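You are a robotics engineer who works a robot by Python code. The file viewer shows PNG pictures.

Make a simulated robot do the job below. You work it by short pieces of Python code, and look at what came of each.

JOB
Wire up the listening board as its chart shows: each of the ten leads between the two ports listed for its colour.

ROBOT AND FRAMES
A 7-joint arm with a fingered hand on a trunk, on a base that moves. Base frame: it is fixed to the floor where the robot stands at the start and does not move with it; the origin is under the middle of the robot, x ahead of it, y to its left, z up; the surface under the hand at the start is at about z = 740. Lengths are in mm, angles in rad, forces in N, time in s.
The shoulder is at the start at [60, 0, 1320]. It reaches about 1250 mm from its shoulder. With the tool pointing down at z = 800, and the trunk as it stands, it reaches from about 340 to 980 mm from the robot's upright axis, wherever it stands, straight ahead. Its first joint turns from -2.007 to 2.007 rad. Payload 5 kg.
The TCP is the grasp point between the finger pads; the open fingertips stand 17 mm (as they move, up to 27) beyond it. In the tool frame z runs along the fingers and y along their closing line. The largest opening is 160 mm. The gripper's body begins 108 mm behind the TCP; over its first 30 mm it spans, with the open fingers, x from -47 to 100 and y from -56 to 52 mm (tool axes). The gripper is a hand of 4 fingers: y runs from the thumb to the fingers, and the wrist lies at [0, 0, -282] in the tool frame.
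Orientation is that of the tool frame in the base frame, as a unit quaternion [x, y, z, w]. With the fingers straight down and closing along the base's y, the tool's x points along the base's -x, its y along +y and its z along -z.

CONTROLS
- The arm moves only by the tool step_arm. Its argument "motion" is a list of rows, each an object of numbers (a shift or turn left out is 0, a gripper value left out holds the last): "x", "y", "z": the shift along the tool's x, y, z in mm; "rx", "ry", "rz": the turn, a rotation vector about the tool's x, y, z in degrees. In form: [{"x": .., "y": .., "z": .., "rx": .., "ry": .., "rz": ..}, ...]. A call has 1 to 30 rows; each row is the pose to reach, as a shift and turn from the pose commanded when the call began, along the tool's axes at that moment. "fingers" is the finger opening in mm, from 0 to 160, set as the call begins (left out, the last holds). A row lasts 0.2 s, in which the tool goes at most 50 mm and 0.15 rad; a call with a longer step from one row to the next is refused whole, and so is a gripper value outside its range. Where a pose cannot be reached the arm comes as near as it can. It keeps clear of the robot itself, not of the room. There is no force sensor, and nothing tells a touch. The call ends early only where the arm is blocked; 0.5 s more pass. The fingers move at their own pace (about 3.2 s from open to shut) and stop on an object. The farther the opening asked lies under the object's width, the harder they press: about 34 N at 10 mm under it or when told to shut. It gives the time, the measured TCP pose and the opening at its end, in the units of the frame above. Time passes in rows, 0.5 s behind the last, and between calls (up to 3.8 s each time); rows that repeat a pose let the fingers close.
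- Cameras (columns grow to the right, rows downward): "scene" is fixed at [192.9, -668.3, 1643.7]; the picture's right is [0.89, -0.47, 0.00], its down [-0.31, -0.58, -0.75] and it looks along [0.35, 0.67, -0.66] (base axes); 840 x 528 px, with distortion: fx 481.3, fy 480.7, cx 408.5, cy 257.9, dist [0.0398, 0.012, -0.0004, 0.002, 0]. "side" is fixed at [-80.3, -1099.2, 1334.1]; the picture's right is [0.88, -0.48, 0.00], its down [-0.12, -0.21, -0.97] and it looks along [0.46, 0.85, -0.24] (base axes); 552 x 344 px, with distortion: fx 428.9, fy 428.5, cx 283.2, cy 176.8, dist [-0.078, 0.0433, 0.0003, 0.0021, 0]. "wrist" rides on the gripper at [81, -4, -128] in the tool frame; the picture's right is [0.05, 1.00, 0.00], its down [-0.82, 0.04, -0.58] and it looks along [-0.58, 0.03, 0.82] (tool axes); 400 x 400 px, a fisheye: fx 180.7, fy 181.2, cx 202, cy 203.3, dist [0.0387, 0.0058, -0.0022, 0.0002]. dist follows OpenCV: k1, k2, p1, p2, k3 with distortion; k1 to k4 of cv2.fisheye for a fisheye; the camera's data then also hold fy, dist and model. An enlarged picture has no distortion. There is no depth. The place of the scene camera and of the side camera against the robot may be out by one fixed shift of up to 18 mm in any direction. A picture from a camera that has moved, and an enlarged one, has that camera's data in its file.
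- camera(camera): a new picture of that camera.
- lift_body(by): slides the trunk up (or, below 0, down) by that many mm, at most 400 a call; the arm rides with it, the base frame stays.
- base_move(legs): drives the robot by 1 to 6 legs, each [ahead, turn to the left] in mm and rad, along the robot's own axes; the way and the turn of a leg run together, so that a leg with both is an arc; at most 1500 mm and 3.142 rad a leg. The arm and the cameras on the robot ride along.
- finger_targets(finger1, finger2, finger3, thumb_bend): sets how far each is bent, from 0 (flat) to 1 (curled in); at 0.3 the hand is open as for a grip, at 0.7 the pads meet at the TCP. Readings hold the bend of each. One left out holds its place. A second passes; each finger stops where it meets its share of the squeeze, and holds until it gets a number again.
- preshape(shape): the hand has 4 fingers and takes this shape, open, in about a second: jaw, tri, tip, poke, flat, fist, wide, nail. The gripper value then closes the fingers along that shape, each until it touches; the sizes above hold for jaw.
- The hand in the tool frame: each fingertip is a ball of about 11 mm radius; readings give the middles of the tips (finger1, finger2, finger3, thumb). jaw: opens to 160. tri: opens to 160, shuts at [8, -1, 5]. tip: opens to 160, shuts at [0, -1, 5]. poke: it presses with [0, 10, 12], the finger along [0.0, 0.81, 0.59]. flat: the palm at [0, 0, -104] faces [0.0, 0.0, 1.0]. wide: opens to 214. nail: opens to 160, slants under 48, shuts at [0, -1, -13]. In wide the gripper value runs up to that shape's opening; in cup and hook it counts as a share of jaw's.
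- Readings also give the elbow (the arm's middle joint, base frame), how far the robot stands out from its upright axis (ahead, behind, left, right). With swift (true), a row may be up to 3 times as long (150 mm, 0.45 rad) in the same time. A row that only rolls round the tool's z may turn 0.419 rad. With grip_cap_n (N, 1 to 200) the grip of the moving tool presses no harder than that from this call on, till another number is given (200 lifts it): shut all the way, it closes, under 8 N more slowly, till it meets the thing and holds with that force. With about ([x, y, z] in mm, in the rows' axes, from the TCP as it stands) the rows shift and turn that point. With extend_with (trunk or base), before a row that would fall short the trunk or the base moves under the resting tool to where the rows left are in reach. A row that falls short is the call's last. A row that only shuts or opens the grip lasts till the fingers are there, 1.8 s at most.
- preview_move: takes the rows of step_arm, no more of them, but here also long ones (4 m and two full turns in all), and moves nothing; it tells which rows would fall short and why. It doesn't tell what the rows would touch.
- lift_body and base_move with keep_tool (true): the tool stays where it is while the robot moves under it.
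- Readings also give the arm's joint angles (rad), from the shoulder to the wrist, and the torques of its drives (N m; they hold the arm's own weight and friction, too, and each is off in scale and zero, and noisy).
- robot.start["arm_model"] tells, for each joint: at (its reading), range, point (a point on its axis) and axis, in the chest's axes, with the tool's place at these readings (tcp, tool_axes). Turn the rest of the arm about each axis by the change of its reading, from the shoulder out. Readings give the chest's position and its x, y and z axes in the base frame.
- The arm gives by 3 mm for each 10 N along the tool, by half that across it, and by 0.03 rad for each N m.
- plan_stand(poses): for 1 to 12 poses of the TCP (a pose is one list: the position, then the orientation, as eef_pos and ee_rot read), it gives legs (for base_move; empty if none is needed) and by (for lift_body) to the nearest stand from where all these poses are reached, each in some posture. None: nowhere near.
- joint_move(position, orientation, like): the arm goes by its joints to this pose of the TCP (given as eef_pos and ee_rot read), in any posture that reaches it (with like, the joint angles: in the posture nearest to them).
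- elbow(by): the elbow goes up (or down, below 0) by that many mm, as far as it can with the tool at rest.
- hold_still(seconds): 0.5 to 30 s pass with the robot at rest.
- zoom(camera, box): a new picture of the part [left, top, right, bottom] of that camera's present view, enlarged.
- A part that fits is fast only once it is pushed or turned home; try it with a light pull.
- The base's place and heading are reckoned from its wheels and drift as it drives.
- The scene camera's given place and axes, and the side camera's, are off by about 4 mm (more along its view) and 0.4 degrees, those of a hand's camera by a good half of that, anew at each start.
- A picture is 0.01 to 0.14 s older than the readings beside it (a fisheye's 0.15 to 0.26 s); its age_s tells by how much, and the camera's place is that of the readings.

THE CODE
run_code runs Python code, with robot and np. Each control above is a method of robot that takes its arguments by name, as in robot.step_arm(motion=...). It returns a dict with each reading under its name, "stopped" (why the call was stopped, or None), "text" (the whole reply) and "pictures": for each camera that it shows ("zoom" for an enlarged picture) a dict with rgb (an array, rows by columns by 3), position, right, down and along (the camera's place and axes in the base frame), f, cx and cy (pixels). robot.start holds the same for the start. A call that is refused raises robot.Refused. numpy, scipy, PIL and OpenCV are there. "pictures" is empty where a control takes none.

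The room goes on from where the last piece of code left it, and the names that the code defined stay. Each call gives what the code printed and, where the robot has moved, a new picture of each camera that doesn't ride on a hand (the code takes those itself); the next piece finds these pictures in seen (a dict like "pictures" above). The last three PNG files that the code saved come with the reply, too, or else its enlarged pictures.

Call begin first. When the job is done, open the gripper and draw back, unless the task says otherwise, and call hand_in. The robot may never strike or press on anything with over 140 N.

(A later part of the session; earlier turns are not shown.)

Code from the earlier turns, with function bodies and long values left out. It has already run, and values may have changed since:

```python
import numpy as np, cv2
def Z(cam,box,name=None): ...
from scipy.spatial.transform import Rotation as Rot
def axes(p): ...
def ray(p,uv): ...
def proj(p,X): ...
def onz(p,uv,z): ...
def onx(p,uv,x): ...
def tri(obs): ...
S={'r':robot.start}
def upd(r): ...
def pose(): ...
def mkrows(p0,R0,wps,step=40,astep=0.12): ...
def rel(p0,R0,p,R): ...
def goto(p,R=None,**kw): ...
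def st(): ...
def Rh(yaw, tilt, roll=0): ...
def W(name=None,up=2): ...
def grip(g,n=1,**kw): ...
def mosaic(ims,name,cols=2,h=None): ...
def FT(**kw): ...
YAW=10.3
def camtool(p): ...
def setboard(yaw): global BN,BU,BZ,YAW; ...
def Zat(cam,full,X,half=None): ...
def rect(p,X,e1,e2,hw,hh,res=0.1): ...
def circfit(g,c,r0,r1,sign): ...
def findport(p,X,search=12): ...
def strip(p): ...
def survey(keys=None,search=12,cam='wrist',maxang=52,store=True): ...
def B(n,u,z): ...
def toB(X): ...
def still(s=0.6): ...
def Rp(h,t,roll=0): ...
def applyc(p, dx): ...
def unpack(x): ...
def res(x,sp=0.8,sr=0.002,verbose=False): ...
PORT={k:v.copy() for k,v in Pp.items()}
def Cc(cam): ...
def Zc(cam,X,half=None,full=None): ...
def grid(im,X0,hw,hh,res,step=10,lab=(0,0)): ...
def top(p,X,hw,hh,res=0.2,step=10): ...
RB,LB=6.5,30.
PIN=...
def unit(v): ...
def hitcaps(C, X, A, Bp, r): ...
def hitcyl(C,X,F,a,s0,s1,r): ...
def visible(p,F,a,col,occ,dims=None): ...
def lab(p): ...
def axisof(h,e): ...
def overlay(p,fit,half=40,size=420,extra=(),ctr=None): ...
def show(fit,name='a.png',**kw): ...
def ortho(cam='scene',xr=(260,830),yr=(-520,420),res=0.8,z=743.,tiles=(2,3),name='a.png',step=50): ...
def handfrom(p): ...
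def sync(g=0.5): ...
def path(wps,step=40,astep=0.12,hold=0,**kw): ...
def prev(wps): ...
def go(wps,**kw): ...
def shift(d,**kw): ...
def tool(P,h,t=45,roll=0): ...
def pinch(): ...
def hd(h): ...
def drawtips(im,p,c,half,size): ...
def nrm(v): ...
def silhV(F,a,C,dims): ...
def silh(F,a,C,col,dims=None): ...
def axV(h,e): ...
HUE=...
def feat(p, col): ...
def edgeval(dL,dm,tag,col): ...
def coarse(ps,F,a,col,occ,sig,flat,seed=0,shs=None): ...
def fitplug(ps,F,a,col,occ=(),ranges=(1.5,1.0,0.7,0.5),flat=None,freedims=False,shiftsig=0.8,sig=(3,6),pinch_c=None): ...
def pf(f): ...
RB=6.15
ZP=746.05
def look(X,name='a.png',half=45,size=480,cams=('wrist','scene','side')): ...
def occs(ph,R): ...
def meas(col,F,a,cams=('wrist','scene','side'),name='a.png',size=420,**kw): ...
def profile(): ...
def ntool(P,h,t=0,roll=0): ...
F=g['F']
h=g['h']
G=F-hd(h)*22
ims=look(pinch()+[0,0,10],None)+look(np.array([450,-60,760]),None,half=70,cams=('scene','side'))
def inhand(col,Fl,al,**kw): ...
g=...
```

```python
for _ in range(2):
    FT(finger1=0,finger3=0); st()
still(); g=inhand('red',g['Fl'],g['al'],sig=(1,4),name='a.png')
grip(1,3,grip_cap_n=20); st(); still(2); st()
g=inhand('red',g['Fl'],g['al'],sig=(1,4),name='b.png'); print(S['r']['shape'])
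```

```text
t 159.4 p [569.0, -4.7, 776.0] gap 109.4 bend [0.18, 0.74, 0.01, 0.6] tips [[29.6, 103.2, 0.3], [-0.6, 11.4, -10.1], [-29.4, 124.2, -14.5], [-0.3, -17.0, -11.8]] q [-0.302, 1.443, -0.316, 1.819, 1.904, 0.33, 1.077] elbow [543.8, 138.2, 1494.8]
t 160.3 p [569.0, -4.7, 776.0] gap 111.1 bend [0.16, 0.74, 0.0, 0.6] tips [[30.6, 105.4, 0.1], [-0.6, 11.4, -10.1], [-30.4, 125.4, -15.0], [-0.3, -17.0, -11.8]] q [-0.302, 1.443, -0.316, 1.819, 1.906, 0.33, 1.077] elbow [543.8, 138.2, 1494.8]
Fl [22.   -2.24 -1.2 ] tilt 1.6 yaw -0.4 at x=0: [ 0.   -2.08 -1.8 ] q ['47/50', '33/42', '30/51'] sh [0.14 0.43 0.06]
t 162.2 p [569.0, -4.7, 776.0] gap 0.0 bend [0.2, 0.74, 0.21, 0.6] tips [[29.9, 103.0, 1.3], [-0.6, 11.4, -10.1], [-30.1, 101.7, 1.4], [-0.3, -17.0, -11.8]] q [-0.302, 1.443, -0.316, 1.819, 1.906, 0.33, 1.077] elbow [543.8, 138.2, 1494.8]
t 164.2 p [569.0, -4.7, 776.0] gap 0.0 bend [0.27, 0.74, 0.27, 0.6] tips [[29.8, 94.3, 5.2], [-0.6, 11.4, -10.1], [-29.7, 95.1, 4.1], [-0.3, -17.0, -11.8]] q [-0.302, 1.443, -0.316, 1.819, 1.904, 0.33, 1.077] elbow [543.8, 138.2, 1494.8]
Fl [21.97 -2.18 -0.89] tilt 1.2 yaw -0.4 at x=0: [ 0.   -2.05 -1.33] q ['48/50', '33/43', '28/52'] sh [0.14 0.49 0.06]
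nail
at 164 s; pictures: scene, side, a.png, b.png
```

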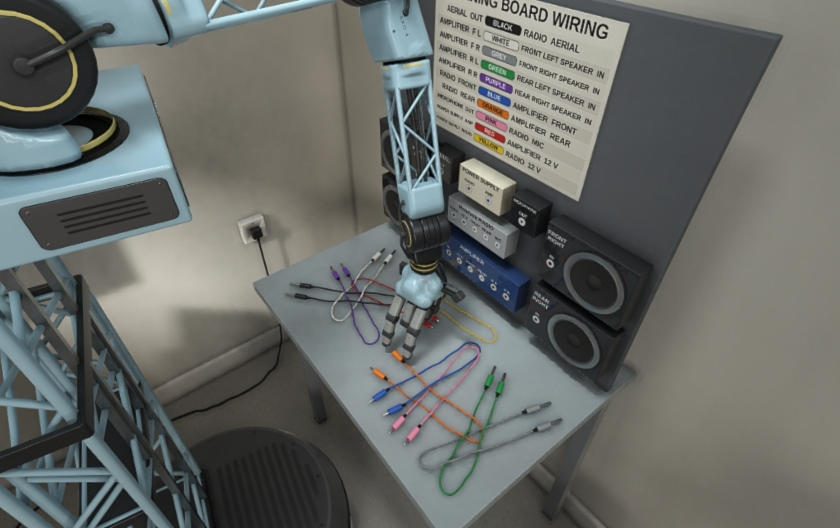

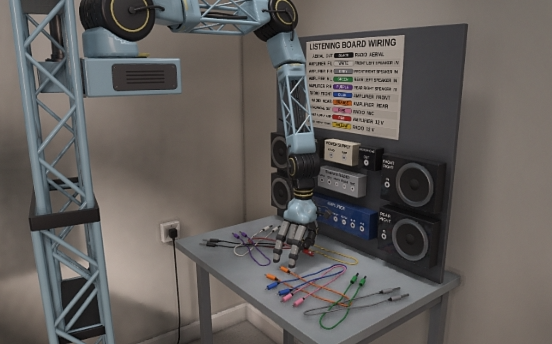

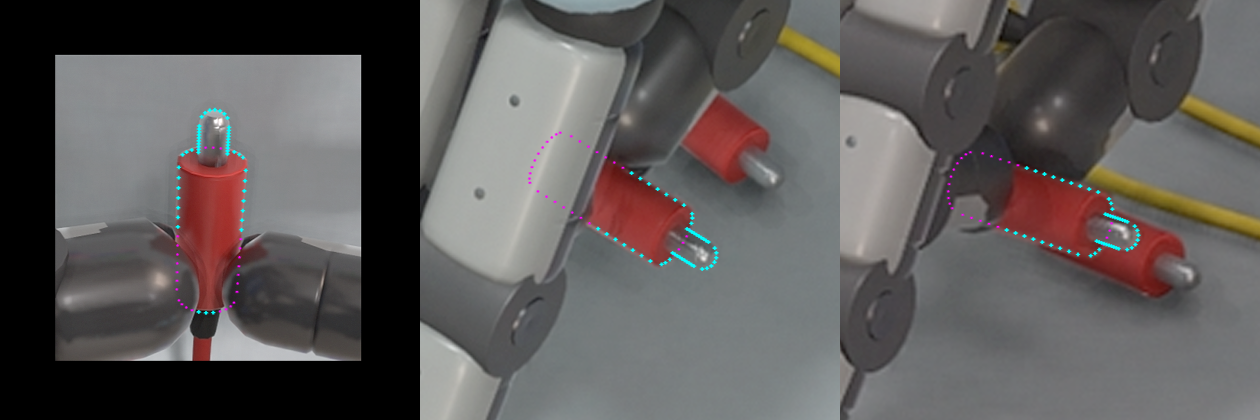

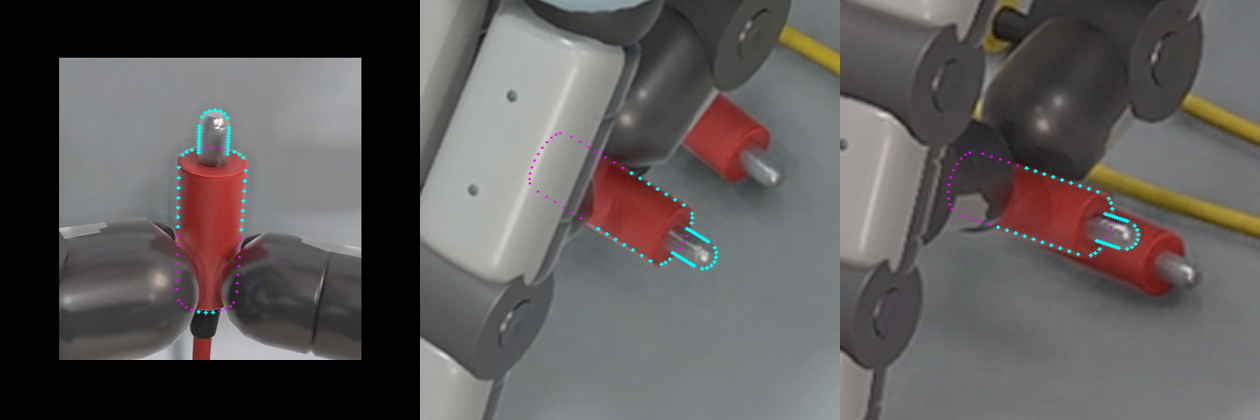

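```python
FT(finger1=0,finger3=0); st()
Gp=np.array([569,-5,748.5]); R=Rp(-67,7); go([(Gp-R.apply([0,-2,-1]),R)],step=8); st()
grip(24,1,grip_cap_n=5); st(); shift([0,0,30],step=10)
go([([530,20,880],Rp(-67,30))]); still(); sync(1); st()
for _ in range(4): FT(finger3=1.0); st()
def blip(g,**kw):
    r=upd(robot.step_arm(motion=[{'z':0.05}],fingers=g,**kw)); S['cmd']=(S['cmd'][0]+S['cmd'][1].apply([0,0,0.05]),S['cmd'][1]); return r
def sb(): r=S['r']; print(r['t'],r['shape'],'gap',r['finger_gap'],r['bend'],r['fingertips'])
blip(0,grip_cap_n=5); sb(); FT(finger3=1.0,finger1=0); sb(); FT(finger3=1.0,finger1=0); sb(); still(2); sb()
blip(0); sb(); FT(finger3=1.0,finger1=0); sb(); still(2); sb()
look(pinch()+[0,0,15],half=70);
```

```text
t 165.2 p [569.0, -4.7, 776.0] gap 125.3 bend [0.05, 0.74, 0.05, 0.6] tips [[30.6, 119.9, -10.8], [-0.6, 11.4, -10.1], [-29.7, 121.7, -12.1], [-0.3, -17.0, -11.8]] q [-0.302, 1.443, -0.316, 1.819, 1.904, 0.33, 1.079] elbow [543.8, 138.2, 1494.8]
t 166.4 p [567.7, -5.4, 749.3] gap 126.8 bend [0.04, 0.74, 0.02, 0.6] tips [[30.1, 122.0, -11.6], [-0.6, 11.4, -10.1], [-29.3, 124.9, -14.3], [-0.3, -17.0, -11.8]] q [-0.442, 1.527, -0.387, 1.798, 2.138, 0.325, 1.002] elbow [523.1, 200.0, 1455.9]
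t 168.1 p [567.5, -5.3, 749.3] gap 21.8 bend [0.02, 0.69, 0.01, 0.54] tips [[30.3, 123.5, -15.3], [-0.1, 23.0, -11.2], [-29.3, 124.9, -14.3], [0.5, -24.8, -13.9]] q [-0.445, 1.529, -0.389, 1.798, 2.143, 0.325, 1.0] elbow [520.0, 197.3, 1456.5]
t 171.0 p [531.8, 18.6, 884.7] gap 21.9 bend [0.02, 0.69, 0.01, 0.54] tips [[30.3, 123.5, -15.3], [-0.1, 23.0, -11.2], [-29.3, 124.9, -14.3], [0.5, -24.8, -13.9]] q [-0.949, 1.435, -0.572, 2.077, 2.503, 0.148, 1.023] elbow [369.6, 395.3, 1505.2]
t 172.3 p [531.9, 18.5, 884.7] gap 137.0 bend [0.02, 0.69, 0.12, 0.55] tips [[30.3, 123.5, -15.3], [-0.1, 23.0, -11.2], [-29.7, 113.2, -6.0], [0.5, -24.8, -13.9]] q [-0.949, 1.435, -0.572, 2.077, 2.503, 0.148, 1.023] elbow [369.6, 395.3, 1505.2]
t 173.6 p [531.9, 18.5, 884.7] gap 137.0 bend [0.02, 0.69, 0.24, 0.55] tips [[30.3, 123.5, -15.3], [-0.1, 23.0, -11.2], [-30.0, 98.3, 2.6], [0.5, -24.8, -13.9]] q [-0.949, 1.435, -0.572, 2.077, 2.503, 0.148, 1.023] elbow [369.6, 395.3, 1505.2]
t 174.9 p [531.9, 18.5, 884.7] gap 137.0 bend [0.02, 0.69, 0.32, 0.55] tips [[30.3, 123.5, -15.3], [-0.1, 23.0, -11.2], [-29.8, 84.5, 8.8], [0.5, -24.8, -13.9]] q [-0.949, 1.435, -0.572, 2.077, 2.503, 0.148, 1.023] elbow [369.6, 395.3, 1505.2]
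t 176.2 p [531.9, 18.5, 884.6] gap 137.0 bend [0.02, 0.69, 0.38, 0.55] tips [[30.3, 123.5, -15.3], [-0.1, 23.0, -11.2], [-29.2, 73.0, 12.0], [0.5, -24.8, -13.9]] q [-0.949, 1.435, -0.572, 2.077, 2.503, 0.148, 1.023] elbow [369.6, 395.3, 1505.2]
177.7 nail gap 0.3 [0.02, 0.75, 0.02, 0.85] [[30.3, 123.5, -15.3], [-0.8, 7.7, -10.9], [-29.9, 122.9, -14.2], [-0.2, -13.3, -13.6]]
179.0 fingers gap 126.5 [0.0, 0.76, 0.15, 0.85] [[29.8, 125.6, -16.5], [-0.1, 7.1, -12.1], [-30.1, 109.3, -1.9], [0.6, -11.9, -14.8]]
180.3 fingers gap 127.4 [0.0, 0.76, 0.27, 0.85] [[29.8, 125.6, -16.5], [-0.1, 7.1, -12.1], [-30.8, 94.9, 4.9], [0.6, -11.9, -14.8]]
182.3 fingers gap 127.4 [0.0, 0.76, 0.39, 0.85] [[29.8, 125.6, -16.5], [-0.1, 7.1, -12.1], [-30.3, 71.0, 14.4], [0.6, -11.9, -14.8]]
183.0 nail gap 0.1 [0.06, 0.76, 0.11, 0.85] [[29.9, 119.1, -9.2], [-0.1, 6.0, -11.7], [-29.7, 113.6, -6.0], [0.1, -12.9, -13.9]]
184.3 fingers gap 115.8 [0.09, 0.76, 0.25, 0.85] [[29.5, 114.7, -5.2], [-0.1, 6.0, -11.7], [-29.9, 98.4, 2.5], [0.1, -12.9, -13.9]]
186.3 fingers gap 115.1 [0.1, 0.76, 0.37, 0.85] [[30.1, 112.7, -5.9], [-0.1, 6.0, -11.7], [-30.0, 74.3, 12.6], [0.1, -12.9, -13.9]]
at 186 s; pictures: scene, side, a.png
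```

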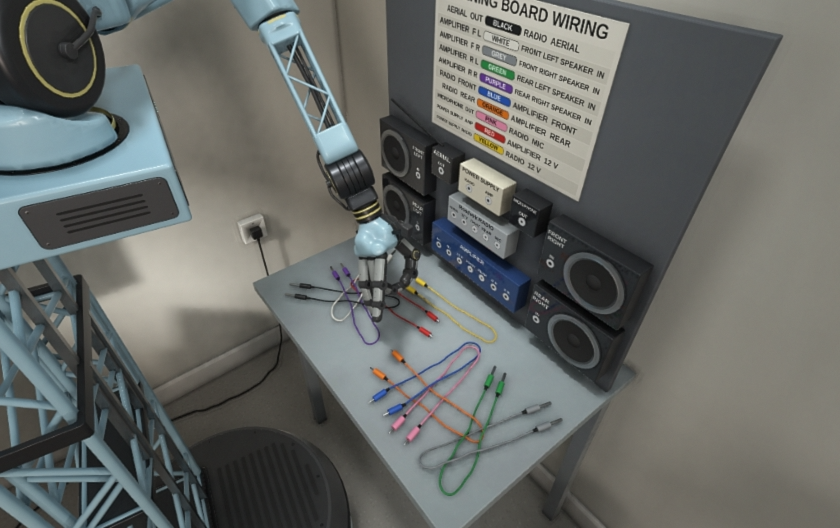

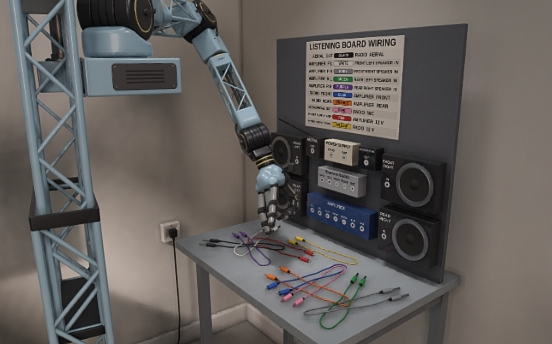

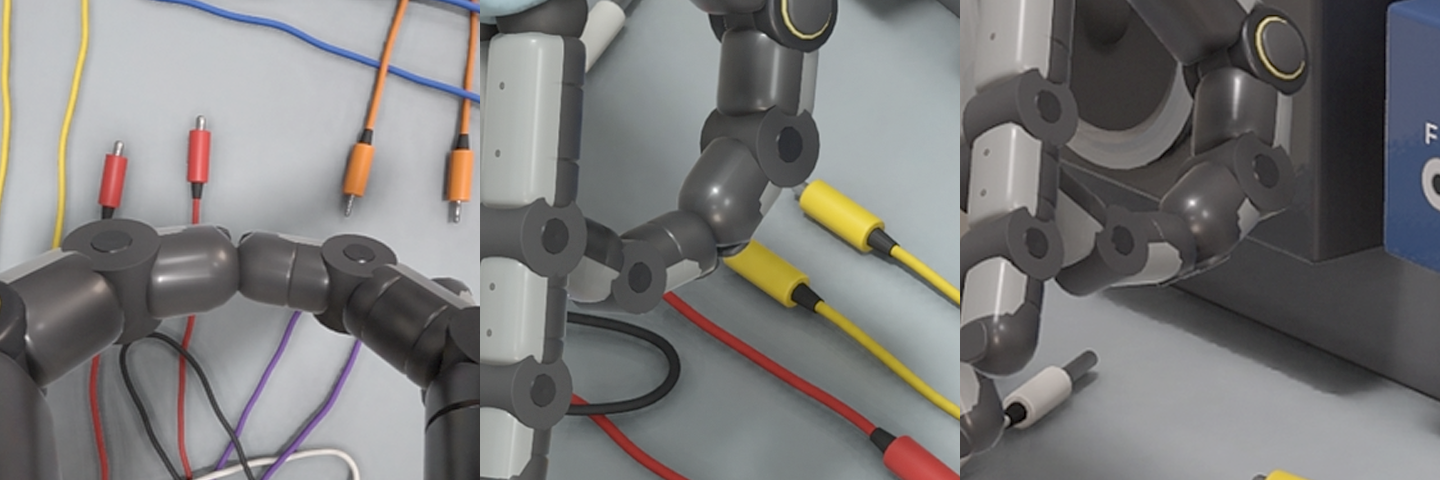

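```python
grip(20,1,grip_cap_n=200); grip(20,1); sb()
for _ in range(5): FT(finger3=1.0)
sb()
print('blip'); blip(3); sb(); FT(finger3=1.0); sb(); FT(finger3=1.0); sb()
print('blip open'); blip(20); sb(); FT(finger3=1.0); sb(); FT(finger3=1.0); sb()
print('targets'); FT(finger2=0.73); sb(); FT(thumb_bend=0.6); sb()
```

```text
187.6 nail gap 19.5 [0.02, 0.71, 0.01, 0.55] [[29.8, 121.6, -12.6], [-0.4, 20.0, -12.2], [-29.8, 124.2, -15.2], [0.2, -23.2, -14.3]]
193.9 fingers gap 133.7 [0.02, 0.71, 1.0, 0.56] [[29.9, 122.3, -12.4], [-0.4, 20.0, -12.2], [-30.1, -24.9, -53.3], [0.3, -22.6, -13.8]]
blip
198.4 nail gap 0.1 [0.01, 0.76, 0.03, 0.57] [[30.3, 124.5, -14.0], [0.1, 4.5, -13.4], [-29.6, 123.9, -13.9], [0.3, -20.2, -13.7]]
199.7 fingers gap 123.2 [0.04, 0.75, 0.42, 0.85] [[30.6, 121.4, -11.2], [-0.2, 6.7, -10.3], [-30.0, 63.6, 13.7], [0.0, -14.1, -14.1]]
201.0 fingers gap 122.5 [0.04, 0.75, 0.73, 0.59] [[30.6, 121.4, -11.2], [-0.2, 8.6, -11.5], [-29.4, 2.0, 4.3], [-0.7, -13.0, -13.5]]
blip open
202.7 nail gap 19.1 [0.03, 0.71, 0.02, 0.56] [[29.5, 123.8, -13.5], [-0.4, 19.6, -11.5], [-30.1, 123.8, -14.5], [-0.7, -23.3, -13.9]]
203.9 fingers gap 135.4 [0.02, 0.71, 0.39, 0.56] [[29.3, 123.3, -14.7], [-0.5, 20.9, -11.8], [-29.9, 70.0, 13.9], [-0.7, -23.3, -13.9]]
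205.2 fingers gap 135.8 [0.02, 0.71, 0.71, 0.52] [[29.3, 123.3, -14.7], [-0.5, 20.9, -11.8], [-29.7, 7.2, 7.5], [-0.1, -23.0, -12.6]]
targets
206.5 fingers gap 135.1 [0.02, 0.76, 0.86, 0.52] [[29.3, 123.3, -14.7], [0.1, -1.3, -3.8], [-30.7, -23.3, -19.0], [-0.3, -23.1, -14.2]]
207.8 fingers gap 146.0 [0.02, 0.73, 0.96, 0.6] [[29.3, 123.3, -14.7], [0.4, 3.8, 2.4], [-30.1, -25.8, -44.3], [-0.3, -32.6, 4.5]]
at 208 s; pictures: scene, side
```

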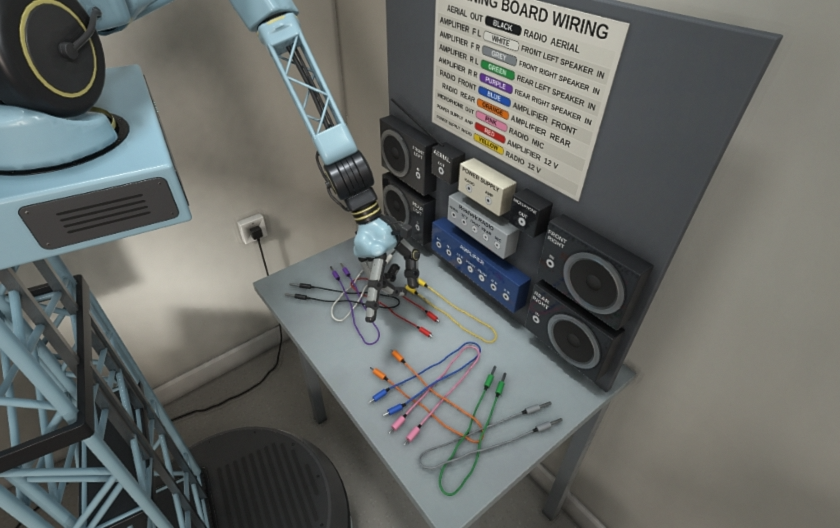

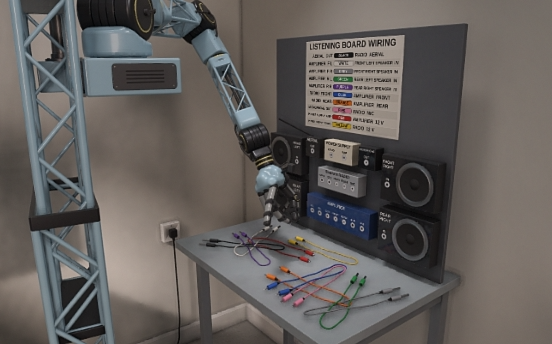

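```python
GP=np.array([0,-1.2,-2.0])
def gtool(P,h,t=0,roll=0):
    R=Rp(h,t,roll); return np.array(P,float)-R.apply(GP),R
def gpt(): p,R=S['cmd']; return p+R.apply(GP)
def occs(ph,R):
    t=S['r']['fingertips']; T=lambda v: ph+R.apply(np.array(v,float))
    f2=np.array(t[1]); th=np.array(t[3]); f1=np.array(t[0]); f3=np.array(t[2])
    if f2[2]<-6: jf,jt=f2+[0,25,-7],th+[0,-21,-6]
    else: jf,jt=f2+[0,20,-16],th+[0,-10,-20]
    o=[(T(f2),T(jf),11.3),(T(jf),T(jf+[0,16,-36]),14.5),(T(jf+[0,16,-36]),T([0,40,-110]),14),(T(th+[0,1,0]),T(jt),13.8),(T(jt),T(jt+[0,-22,-32]),17),(T(jt+[0,-22,-32]),T([0,-35,-110]),17),
       (T(f2+[-5,-4,9]),T(f2+[5,-4,9]),3.5),(T(th+[-5,7,11]),T(th+[5,7,11]),3.5),(T(f1),T([30,45,-105]),13.5),(T([0,0,-135]),T([0,0,-150]),52)]
    o.append((T(f3),T([-30,45,-105] if f3[1]>0 else [-30,25,-40]),13.5))
    return o
def nailopen(g=22):
    if S['r']['shape']!='nail':
        upd(robot.step_arm(motion=[{}],fingers=g,grip_cap_n=200))
        if S['r']['shape']!='nail': upd(robot.preshape(shape='nail'))
    grip(g,1,grip_cap_n=200)
    for _ in range(3):
        if abs(S['r']['finger_gap']-g)>2.5: grip(g,1)
def locate(col,xy,h,name=None,sig=(4,8),cams=('scene','side')):
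    f=meas(col,np.r_[xy[:2],ZP],hd(h),cams=cams,flat=ZP,sig=sig,name=name); return f
def wrap(h,ref): return (h-ref+180)%360-180+ref
def hover(col,F,h,hh=None,t=0,roll=3,back=22,sig=(2.5,6),name='a.png',cams=('wrist','scene','side')):
    # hh: the hand's heading (h, or h+-180)
    if hh is None: hh=h
    G=F-hd(h)*back
    go([gtool(G+[0,0,22],hh,t,roll)]); still(); sync(0.7)
    f=meas(col,F,hd(h),flat=ZP,sig=sig,name=name,cams=cams); pf(f)
    S['cmd']=(f['hand'][0],S['cmd'][1]); f['h']=wrap(f['h'],h); f['hh']=hh+f['h']-h; f['t']=t; f['roll']=roll; f['back']=back
    return f
def descend(f,up=-2,name='a.png',cams=('wrist','scene','side'),tol=0.5):
    col=f['col']; G=f['F']-hd(f['h'])*f['back']+[0,0,up]; pT,R=gtool(G,f['hh'],f['t'],f['roll']); off=np.zeros(3)
    for dz in (4,0,0):
        go([(pT+off+[0,0,dz],R)],step=8); still(); g=meas(col,f['F'],f['a'],flat=ZP,sig=None,name=None,cams=cams)
        Gm=g['hand'][0]+g['hand'][1].apply(GP); e=Gm-(g['F']-hd(f['h'])*f['back']+[0,0,up+dz]); print(' dz',dz,'err',e,'q',g['q'],'tq',S['r']['joint torques'][1:4])
        if dz==0 and (np.abs(e).max()<tol or e[2]>2): break
        if dz>0 or e[2]<=2: off=off-np.clip(e,-3,3)
    if name: show(g,name)
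    return g
def close(lift=12,cap=5,hold=5):
    p,R=S['cmd']; rows=[(p,R)]*hold+[(p+[0,0,z],R) for z in np.linspace(0,lift,4)[1:]]
    upd(robot.step_arm(motion=[rel(p,R,a,b) for a,b in rows],fingers=0,grip_cap_n=cap)); S['cmd']=rows[-1]
    FT(finger1=0,finger3=0); sb()
def place(f,Fn,hn,via=(),drop=0.5,lift=25,og=20):
    # lay the held plug flat with its front at Fn, heading hn
    R0=S['cmd'][1]; a0=R0.apply(f['al']); h0=np.degrees(np.arctan2(a0[1],a0[0]))
    R=Rot.from_euler('z',wrap(hn,h0)-h0,degrees=True)*R0; Fn=np.r_[Fn[:2],ZP]; p=Fn-R.apply(f['Fl']); 
    zs=[(p+R.apply(f['Fl']-f['al']*s))[2] for s in (0,30)]; p=p+[0,0,ZP-min(zs)+drop]
    go(list(via)+[(p+[0,0,15],R)],step=25); still(); sync(1); go([(p,R)],step=6)
    grip(og,1,grip_cap_n=200); shift([0,0,lift],step=10)
nailopen(22); sb()
f=locate('red',(578,-25),-67); pf(f)
go([gtool(f['F']-f['a']*22+[0,0,70],f['h'],0,4)])
f=hover('red',f['F'],f['h'],roll=4,name=None); g=descend(f); close()
g=inhand('red',g['Fl'],g['al'],sig=(1.5,4),name='b.png')
```

```text
210.2 nail gap 21.4 [0.01, 0.7, 0.01, 0.55] [[29.4, 124.7, -14.7], [0.7, 21.0, -10.9], [-30.0, 125.3, -15.5], [-0.7, -24.1, -13.6]]
red F [577.33 -26.01 746.06] h -68.2 e -0.0 q ['58/72', '60/72'] sh [] sd [0.11 0.19 0.09 0.46 0.17]
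red F [577.29 -26.11 746.07] h -68.0 e -0.0 q ['72/72', '48/57', '42/72'] sh [ 0.38  0.29 -0.09] sd [0.14 0.21 0.09 0.31 0.16]
 dz 4 err [-0.18  0.33  1.65] q ['68/72', '41/51', '35/56'] tq [-36.45, -6.69, -0.09]
 dz 0 err [1.87 0.71 4.13] q ['69/72', '35/51', '28/54'] tq [-29.68, -5.88, -0.71]
219.8 fingers gap 113.8 [0.15, 0.73, 0.15, 0.6] [[29.9, 108.6, -3.2], [-0.1, 12.9, -11.2], [-30.7, 109.0, -2.8], [0.4, -16.5, -14.4]]
Fl [20.31 -0.59 -1.94] tilt 1.0 yaw -0.3 at x=0: [ 0.   -0.49 -2.3 ] q ['34/43', '29/46', '19/47'] sh [-0.58  0.05 -0.02]
at 220 s; pictures: scene, side, a.png, b.png
```

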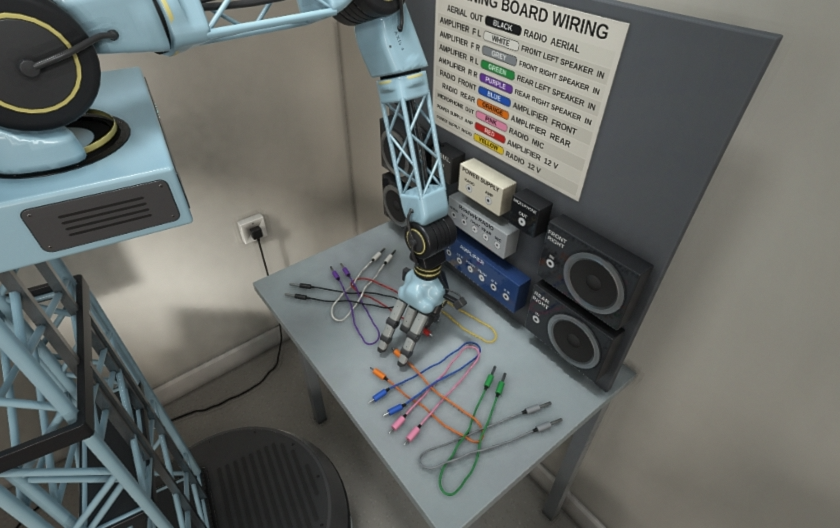

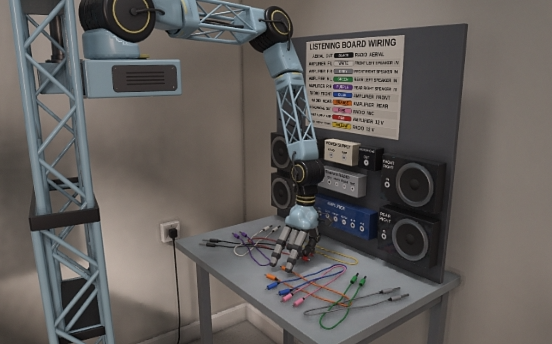

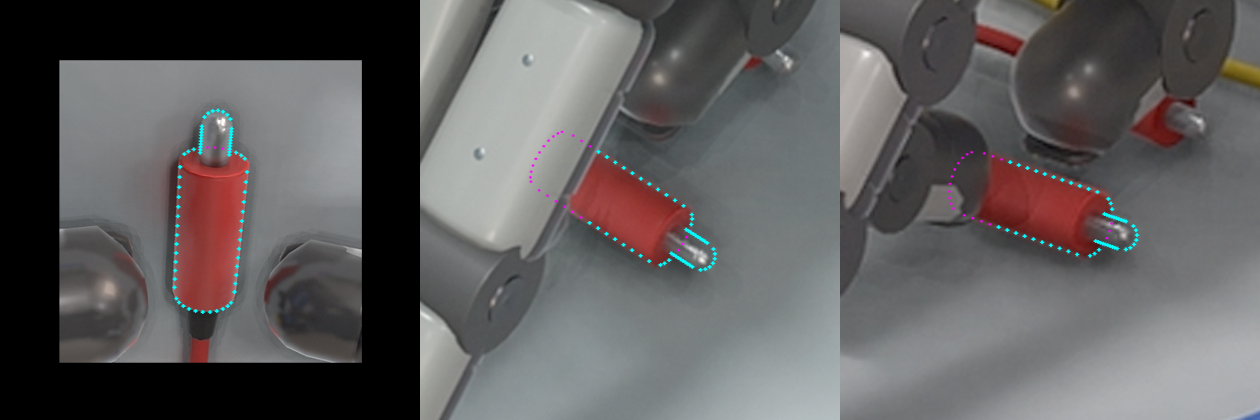

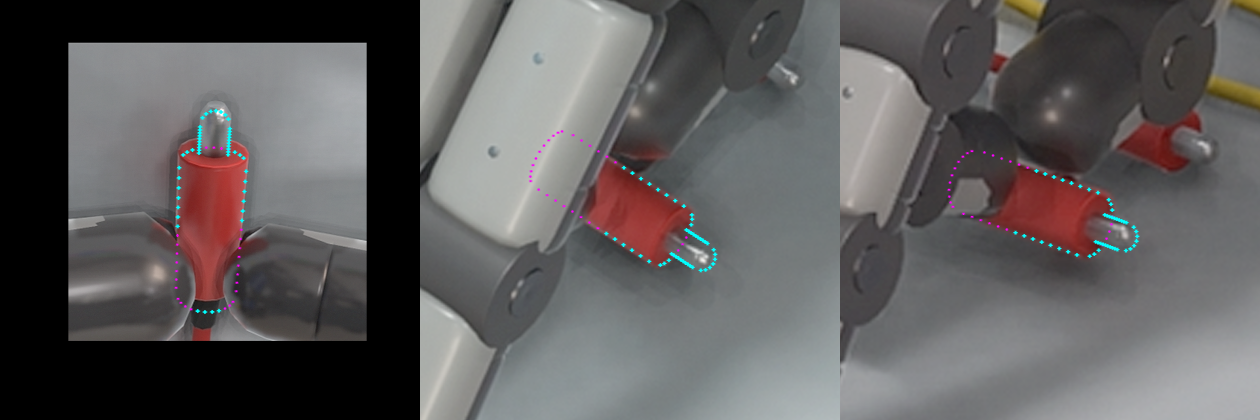

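```python
_fit0=fitplug
def wshift(p,F,a,col,occ,rng_=3.5):
    # best shift of this camera across its view
    d=unit(F-p['position']); e1=unit(np.cross(d,[0.1,0.9,0.3])); e2=np.cross(d,e1); best=np.zeros(3)
    for st_,n,bl in ((0.5,7,0.7),(0.15,4,0.4)):
        g=np.arange(-n,n+1)*st_; sh=best+(g[:,None,None]*e1+g[None,:,None]*e2).reshape(-1,3); M=len(sh)
        ok=visible(p,F-best,a,col,occ); sc=p['f']/((F-p['position'])@p['along']); Fb=cv2.GaussianBlur(feat(p,col),(0,0),max(0.6,bl*sc*0.6))
        if ok.sum()<8: return np.zeros(3)
        X,Nn,tag=silhV(F-sh,np.tile(a,(M,1)),p['position'],(RB,LB,*PIN[col])); X=X[:,ok];Nn=Nn[:,ok];tag=tag[ok]
        def samp(Y):
            uv=proj(p,Y.reshape(-1,3)).astype(np.float32).reshape(M,-1,2); return cv2.remap(Fb,uv[...,0],uv[...,1],cv2.INTER_LINEAR,borderMode=cv2.BORDER_REPLICATE)
        dd=samp(X+Nn*bl)-samp(X-Nn*bl); e=edgeval(dd[...,0],dd[...,1],tag[None],col)
        best=sh[np.argmax(np.tanh(e/(0.6 if col in HUE else 0.3)).sum(1)-0.25*(sh**2).sum(1))]
    return best
def fitplug(ps,F,a,col,occ=(),sig=(3,6),flat=None,**kw):
    F=np.array(F,float); a=unit(a); ps=list(ps); s0=np.zeros(3)
    if sig: F,a=coarse(ps,F,a,col,occ,sig,flat)
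    if ps[0].get('cam')=='wrist' and not ps[0].get('loc') and (len(ps)>1 or flat is not None):
        if len(ps)>1 and sig:
            g=_fit0(ps,F,a,col,occ,sig=None,flat=flat,ranges=(1.5,1.0),shiftsig=1.5); F,a=g['F'],g['a']
        s0=wshift(ps[0],F,a,col,occ); q=dict(ps[0]); q['position']=q['position']+s0; ps[0]=q
    f=_fit0(ps,F,a,col,occ,sig=None,flat=flat,**kw)
    if len(f['sh']): f['sh']=f['sh']+s0
    return f
still(); g=inhand('red',g['Fl'],g['al'],sig=(1.5,4),name=None)
p,R=S['cmd']; place(g,[365,-5],-80,via=[(p+[0,0,30],R),(np.array([380,20,790]),R)])
f=locate('red',(365,-5),-80); pf(f)
go([gtool(f['F']-f['a']*25+[0,0,45],f['h'],35,5)])
f=hover('red',f['F'],f['h'],t=35,roll=5,back=25,name='b.png'); g=descend(f,up=0); st()
```

```text
Fl [21.89 -0.54 -1.18] tilt -0.5 yaw 0.0 at x=0: [ 0.   -0.54 -1.  ] q ['50/50', '33/46', '19/49'] sh [-1.21  1.44  0.92]
red F [348.   -10.02 746.04] h -126.6 e -0.0 q ['60/72', '53/72'] sh [] sd [0.15 0.22 0.1  0.31 0.17]
red F [348.02 -10.06 746.05] h -126.1 e 0.0 q ['73/75', '59/71', '54/72'] sh [-1.42  0.42 -0.14] sd [0.15 0.23 0.1  0.23 0.17]
 dz 4 err [0.73 1.15 0.01] q ['69/75', '59/72', '53/70'] tq [-35.88, -1.79, 3.3]
 dz 0 err [-0.42  0.03 -0.29] q ['71/75', '58/72', '53/71'] tq [-36.86, -1.85, 4.08]
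t 234.0 p [361.6, 10.6, 746.3] gap 20.9 bend [0.02, 0.7, 0.01, 0.55] tips [[29.6, 124.0, -14.8], [0.4, 21.1, -11.9], [-30.0, 125.3, -14.7], [-0.2, -22.7, -13.7]] q [-0.335, 1.564, -0.03, 1.819, 2.461, -0.396, 1.648] elbow [528.8, 163.4, 1433.6]
at 234 s; pictures: scene, side, b.png, a.png
```

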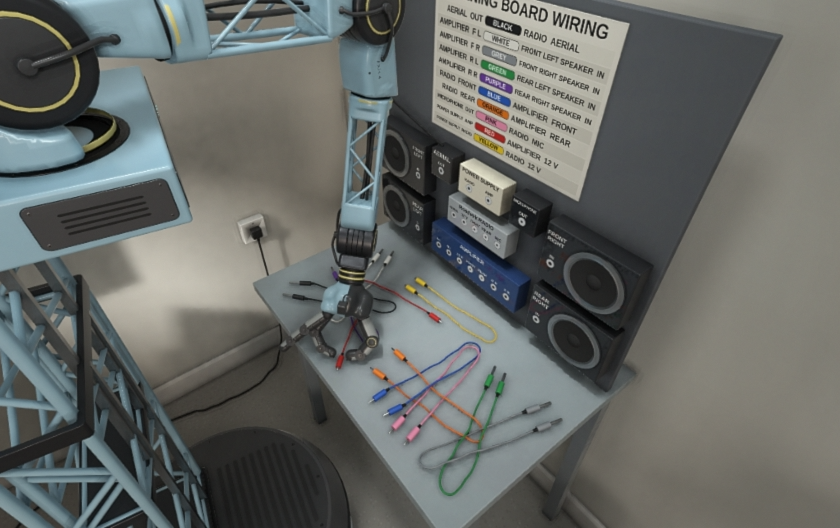

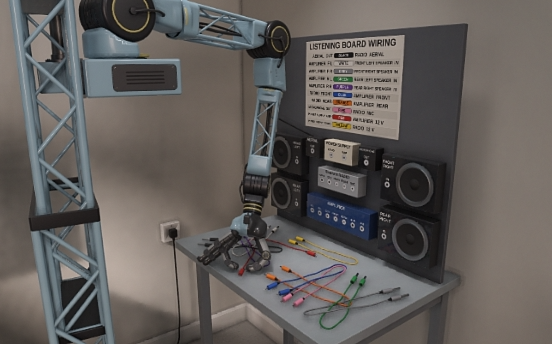

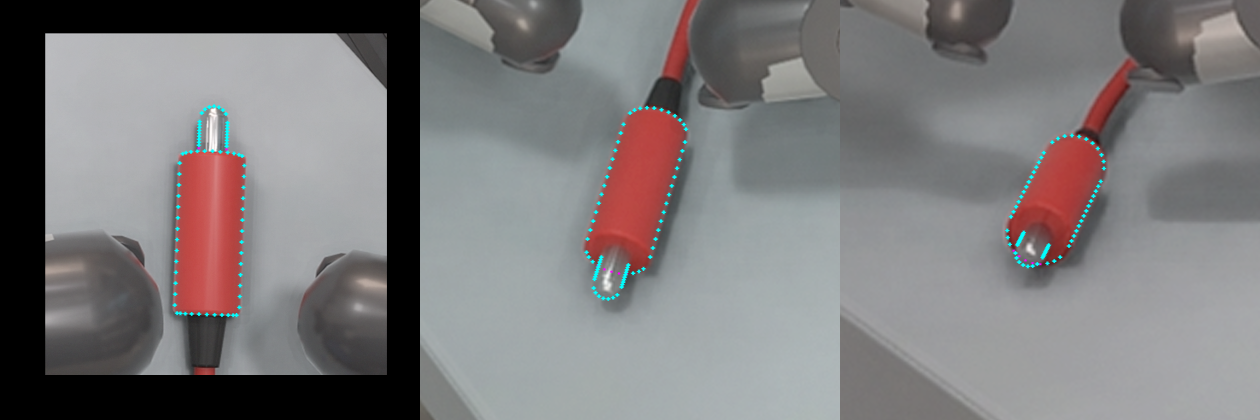

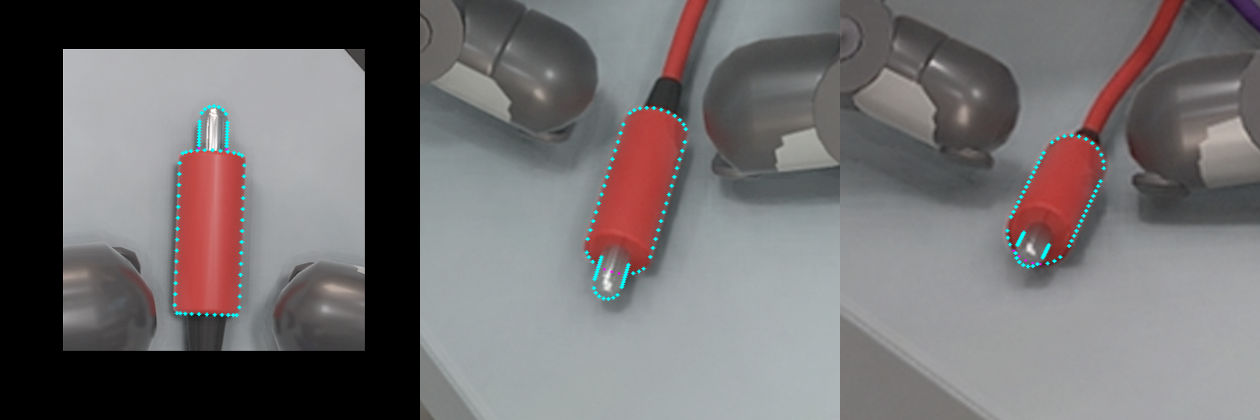

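```python
def inhand(col,Fl,al,**kw):
    ph,R=handfrom(Cc('wrist')); f=meas(col,ph+R.apply(Fl),R.apply(al),**kw); a=f['al']; Fl=f['Fl']; d=Fl-GP; up=unit(np.cross([0,1,0],a))*np.array([1,1,1]); up=up*np.sign(-up[2])
    f['tilt']=np.degrees(np.arctan2(a[2],abs(a[0]))); f['back']=d@a; c=Fl-a*(d@a)-GP
    print('inhand: back %.1f deep %.1f lat %.1f tilt %.1f yaw %.1f'%(d@a,c@up,c[1],f['tilt'],np.degrees(np.arcsin(a[1]))),'F',f['F'],'q',f['q'],'sh',f['sh']); return f
close(); still(); g=inhand('red',g['Fl'],g['al'],sig=(1.5,4),name='a.png')
shift([0,0,40],step=10); still(); g=inhand('red',g['Fl'],g['al'],sig=(1.5,4),name=None); still(5); sb(); g=inhand('red',g['Fl'],g['al'],sig=(1.5,4),name='b.png')
```

```text
237.5 fingers gap 114.0 [0.16, 0.74, 0.09, 0.59] [[29.7, 107.5, -2.5], [-0.1, 11.9, -11.8], [-30.0, 115.9, -7.1], [-0.6, -17.8, -14.5]]
inhand: back 25.0 deep -0.0 lat -0.6 tilt 36.3 yaw -0.6 F [347.99  -9.09 756.49] q ['56/57', '47/57', '41/59'] sh [ 0.26  1.01 -0.51]
inhand: back 24.9 deep 0.2 lat -0.6 tilt 35.0 yaw -0.6 F [347.62  -9.13 796.56] q ['57/58', '51/57', '40/61'] sh [-0.01  0.91 -0.42]
245.0 fingers gap 115.5 [0.15, 0.74, 0.08, 0.59] [[30.5, 110.2, -4.5], [-0.1, 11.9, -11.8], [-30.9, 117.1, -7.9], [-0.6, -17.8, -14.5]]
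inhand: back 24.9 deep 0.1 lat -0.6 tilt 34.8 yaw -0.5 F [347.55  -9.14 796.58] q ['57/58', '50/55', '43/61'] sh [-0.05  0.94 -0.41]
at 245 s; pictures: scene, side, a.png, b.png
```

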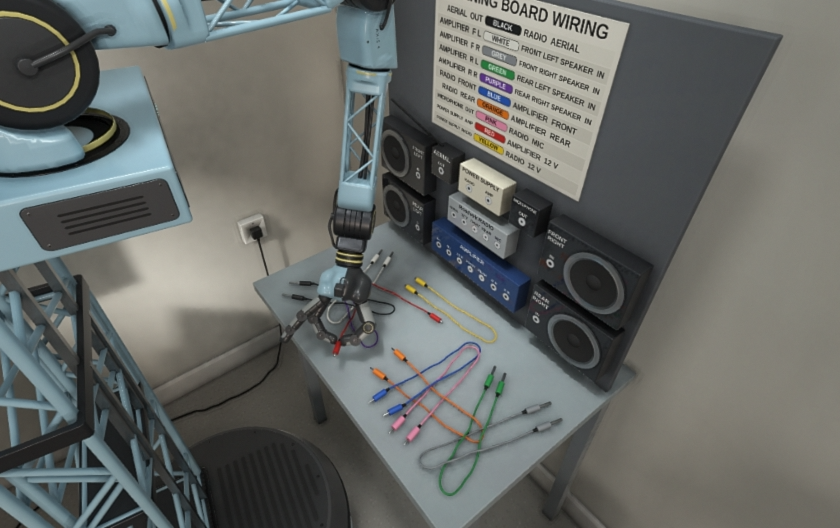

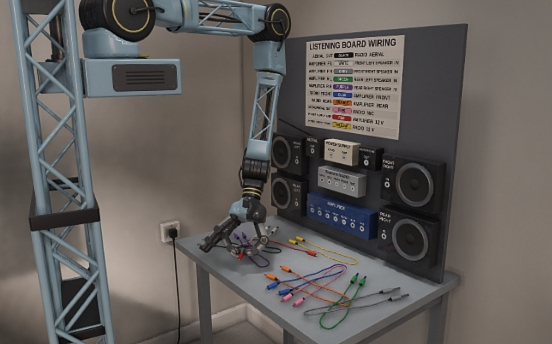

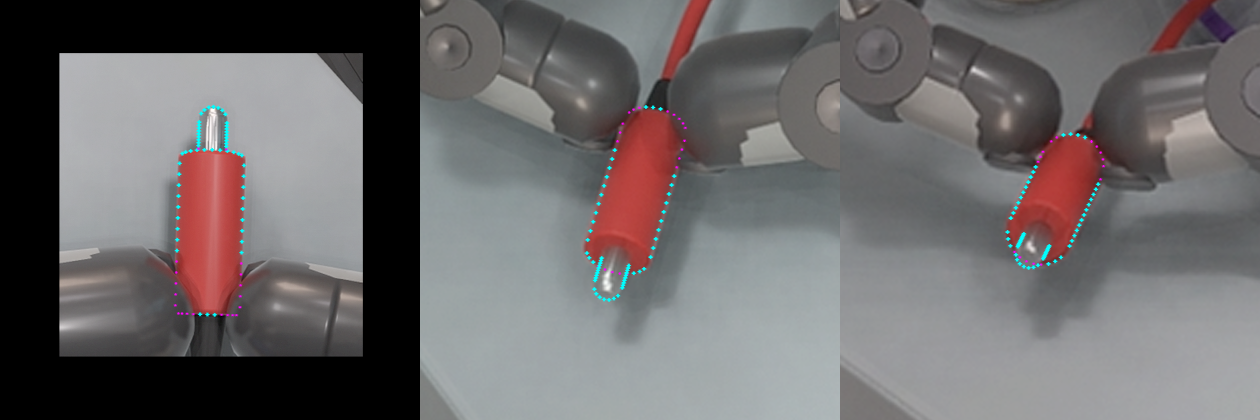

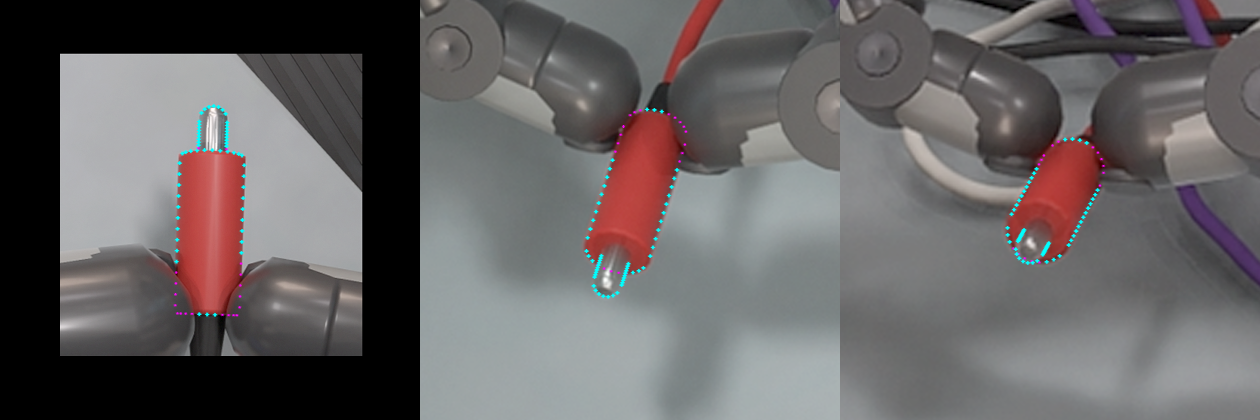

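```python
shift([0,0,-35],step=10)
for cap in (10,16):
    upd(robot.step_arm(motion=[{}],grip_cap_n=cap)); sb(); FT(finger1=0,finger3=0); sb(); g=inhand('red',g['Fl'],g['al'],sig=(1,3),name=None)
    grip(0,1); sb(); FT(finger1=0,finger3=0); FT(finger1=0,finger3=0); sb(); g=inhand('red',g['Fl'],g['al'],sig=(1,3),name=None); still(6); sb(); g=inhand('red',g['Fl'],g['al'],sig=(1,3),name='a.png')
```

```text
247.0 fingers gap 122.9 [0.08, 0.74, 0.03, 0.59] [[30.1, 116.7, -9.4], [-0.1, 11.9, -11.8], [-29.2, 124.6, -13.2], [-0.6, -17.8, -14.5]]
247.9 fingers gap 131.4 [0.0, 0.74, 0.0, 0.59] [[30.3, 125.2, -15.7], [-0.1, 11.9, -11.8], [-30.0, 125.2, -15.6], [-0.6, -17.8, -14.5]]
inhand: back 24.9 deep 0.1 lat -0.6 tilt 36.1 yaw -0.4 F [349.65 -10.24 762.13] q ['57/58', '54/57', '46/59'] sh [ 0.    1.08 -0.49]
248.6 nail gap 3.5 [0.08, 0.74, 0.07, 0.59] [[29.7, 116.6, -8.4], [-0.2, 12.4, -11.0], [-30.1, 118.0, -8.3], [-0.8, -15.7, -13.5]]
250.4 fingers gap 130.5 [0.01, 0.74, 0.0, 0.59] [[29.8, 126.3, -15.7], [-0.2, 12.4, -11.0], [-30.1, 126.1, -15.2], [-0.8, -15.7, -13.5]]
inhand: back 25.4 deep -1.2 lat -0.2 tilt 35.7 yaw -0.4 F [349.2   -9.79 761.17] q ['49/54', '51/55', '41/57'] sh [ 0.29  1.59 -0.36]
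256.4 fingers gap 130.5 [0.01, 0.74, 0.0, 0.59] [[29.8, 126.3, -15.7], [-0.2, 12.4, -11.0], [-30.1, 126.1, -15.2], [-0.8, -15.7, -13.5]]
inhand: back 25.4 deep -1.3 lat -0.1 tilt 35.4 yaw -0.4 F [349.28  -9.73 761.25] q ['47/55', '51/55', '43/58'] sh [ 0.38  1.6  -0.36]
256.7 fingers gap 130.5 [0.01, 0.74, 0.0, 0.59] [[29.8, 126.3, -15.7], [-0.2, 12.4, -11.0], [-30.3, 125.1, -15.5], [-0.8, -15.7, -13.5]]
257.6 fingers gap 130.5 [0.01, 0.74, 0.0, 0.59] [[29.8, 126.3, -15.7], [-0.2, 12.4, -11.0], [-29.3, 127.4, -17.6], [-0.8, -15.7, -13.5]]
inhand: back 25.4 deep -1.3 lat -0.1 tilt 35.2 yaw -0.4 F [349.22  -9.82 761.35] q ['47/55', '53/55', '47/57'] sh [ 0.31  1.51 -0.34]
258.3 nail gap 2.3 [0.08, 0.73, 0.07, 0.6] [[30.3, 117.8, -9.0], [-0.2, 12.4, -11.0], [-30.0, 117.6, -8.8], [-0.8, -15.7, -13.5]]
260.2 fingers gap 132.2 [0.0, 0.73, 0.05, 0.6] [[30.0, 127.7, -18.1], [-0.2, 12.4, -11.0], [-29.9, 119.4, -9.9], [-0.8, -15.7, -13.5]]
inhand: back 25.5 deep -1.4 lat 0.1 tilt 35.3 yaw -0.6 F [349.02  -9.95 761.23] q ['49/55', '50/54', '41/56'] sh [ 0.29  1.41 -0.35]
266.2 fingers gap 132.2 [0.0, 0.73, 0.04, 0.6] [[30.0, 127.7, -18.1], [-0.2, 12.4, -11.0], [-30.2, 121.2, -10.7], [-0.8, -15.7, -13.5]]
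inhand: back 25.5 deep -1.4 lat 0.1 tilt 35.3 yaw -0.6 F [349.02  -9.94 761.2 ] q ['49/55', '47/52', '41/56'] sh [ 0.29  1.42 -0.35]
at 266 s; pictures: scene, side, a.png
```

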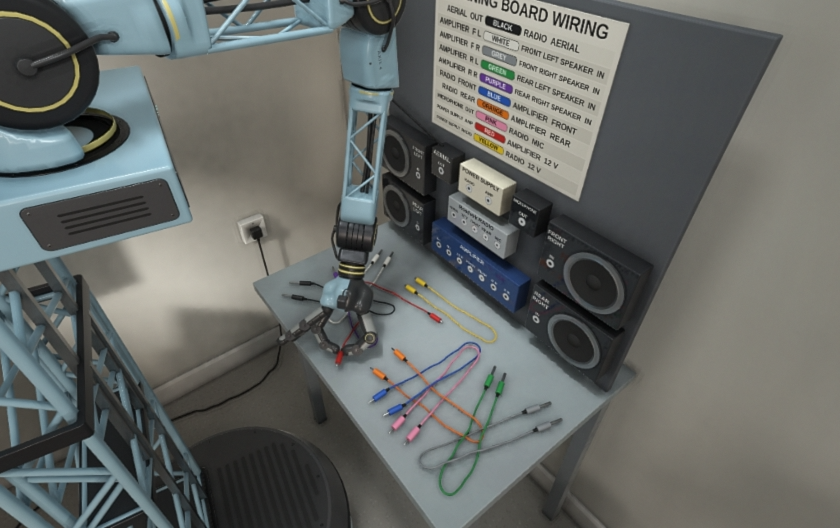

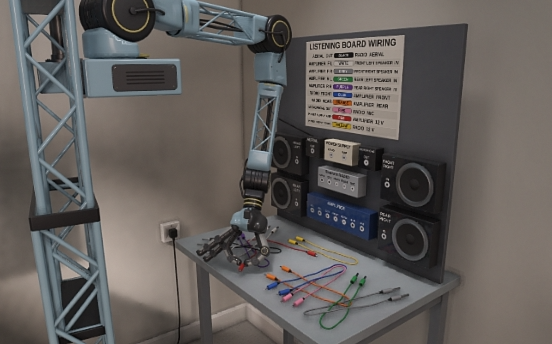

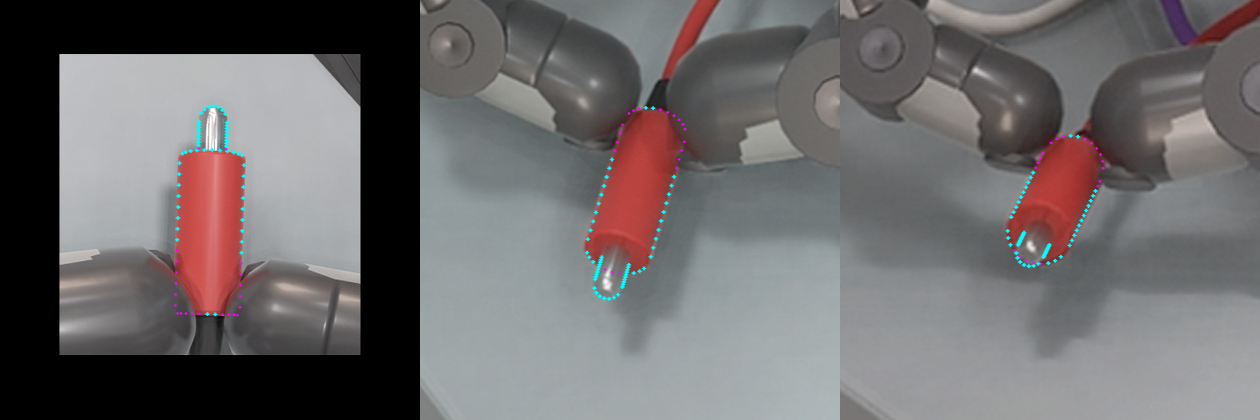

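```python
cs_=Cc('scene'); cd_=Cc('side')
for k in ['aFR','aF','aFL','rF','psR','RLs']:
    out=[]
    for roll in (-45,-30,-15,0,15,30,45,60):
        F=PORT[k]-BN*18; ph,R=gtool(F-BN*25.5,YAW,37,roll); o=occs(ph,R); n=[]
        for c in (cs_,cd_):
            q=dict(c); ok=visible(q,F,BN,'blue',o); n.append(int(ok.sum()))
        out.append('%d:%d/%d'%(roll,*n))
    print(k,' '.join(out))
ortho(xr=(260,760),yr=(-420,420),res=0.7);
```

```text
aFR -45:0/0 -30:0/0 -15:0/0 0:4/0 15:17/5 30:14/27 45:12/44 60:13/47
aF -45:0/0 -30:0/0 -15:0/0 0:4/0 15:20/4 30:16/39 45:11/46 60:21/47
aFL -45:0/0 -30:8/12 -15:0/0 0:3/0 15:29/4 30:19/43 45:3/50 60:52/50
rF -45:0/0 -30:0/0 -15:2/0 0:14/4 15:12/13 30:9/42 45:8/47 60:49/48
psR -45:0/0 -30:0/0 -15:11/0 0:11/4 15:7/24 30:7/45 45:18/47 60:50/49
RLs -45:0/0 -30:26/10 -15:0/3 0:3/4 15:29/6 30:25/45 45:5/50 60:53/50
at 266 s; pictures: a.png
```

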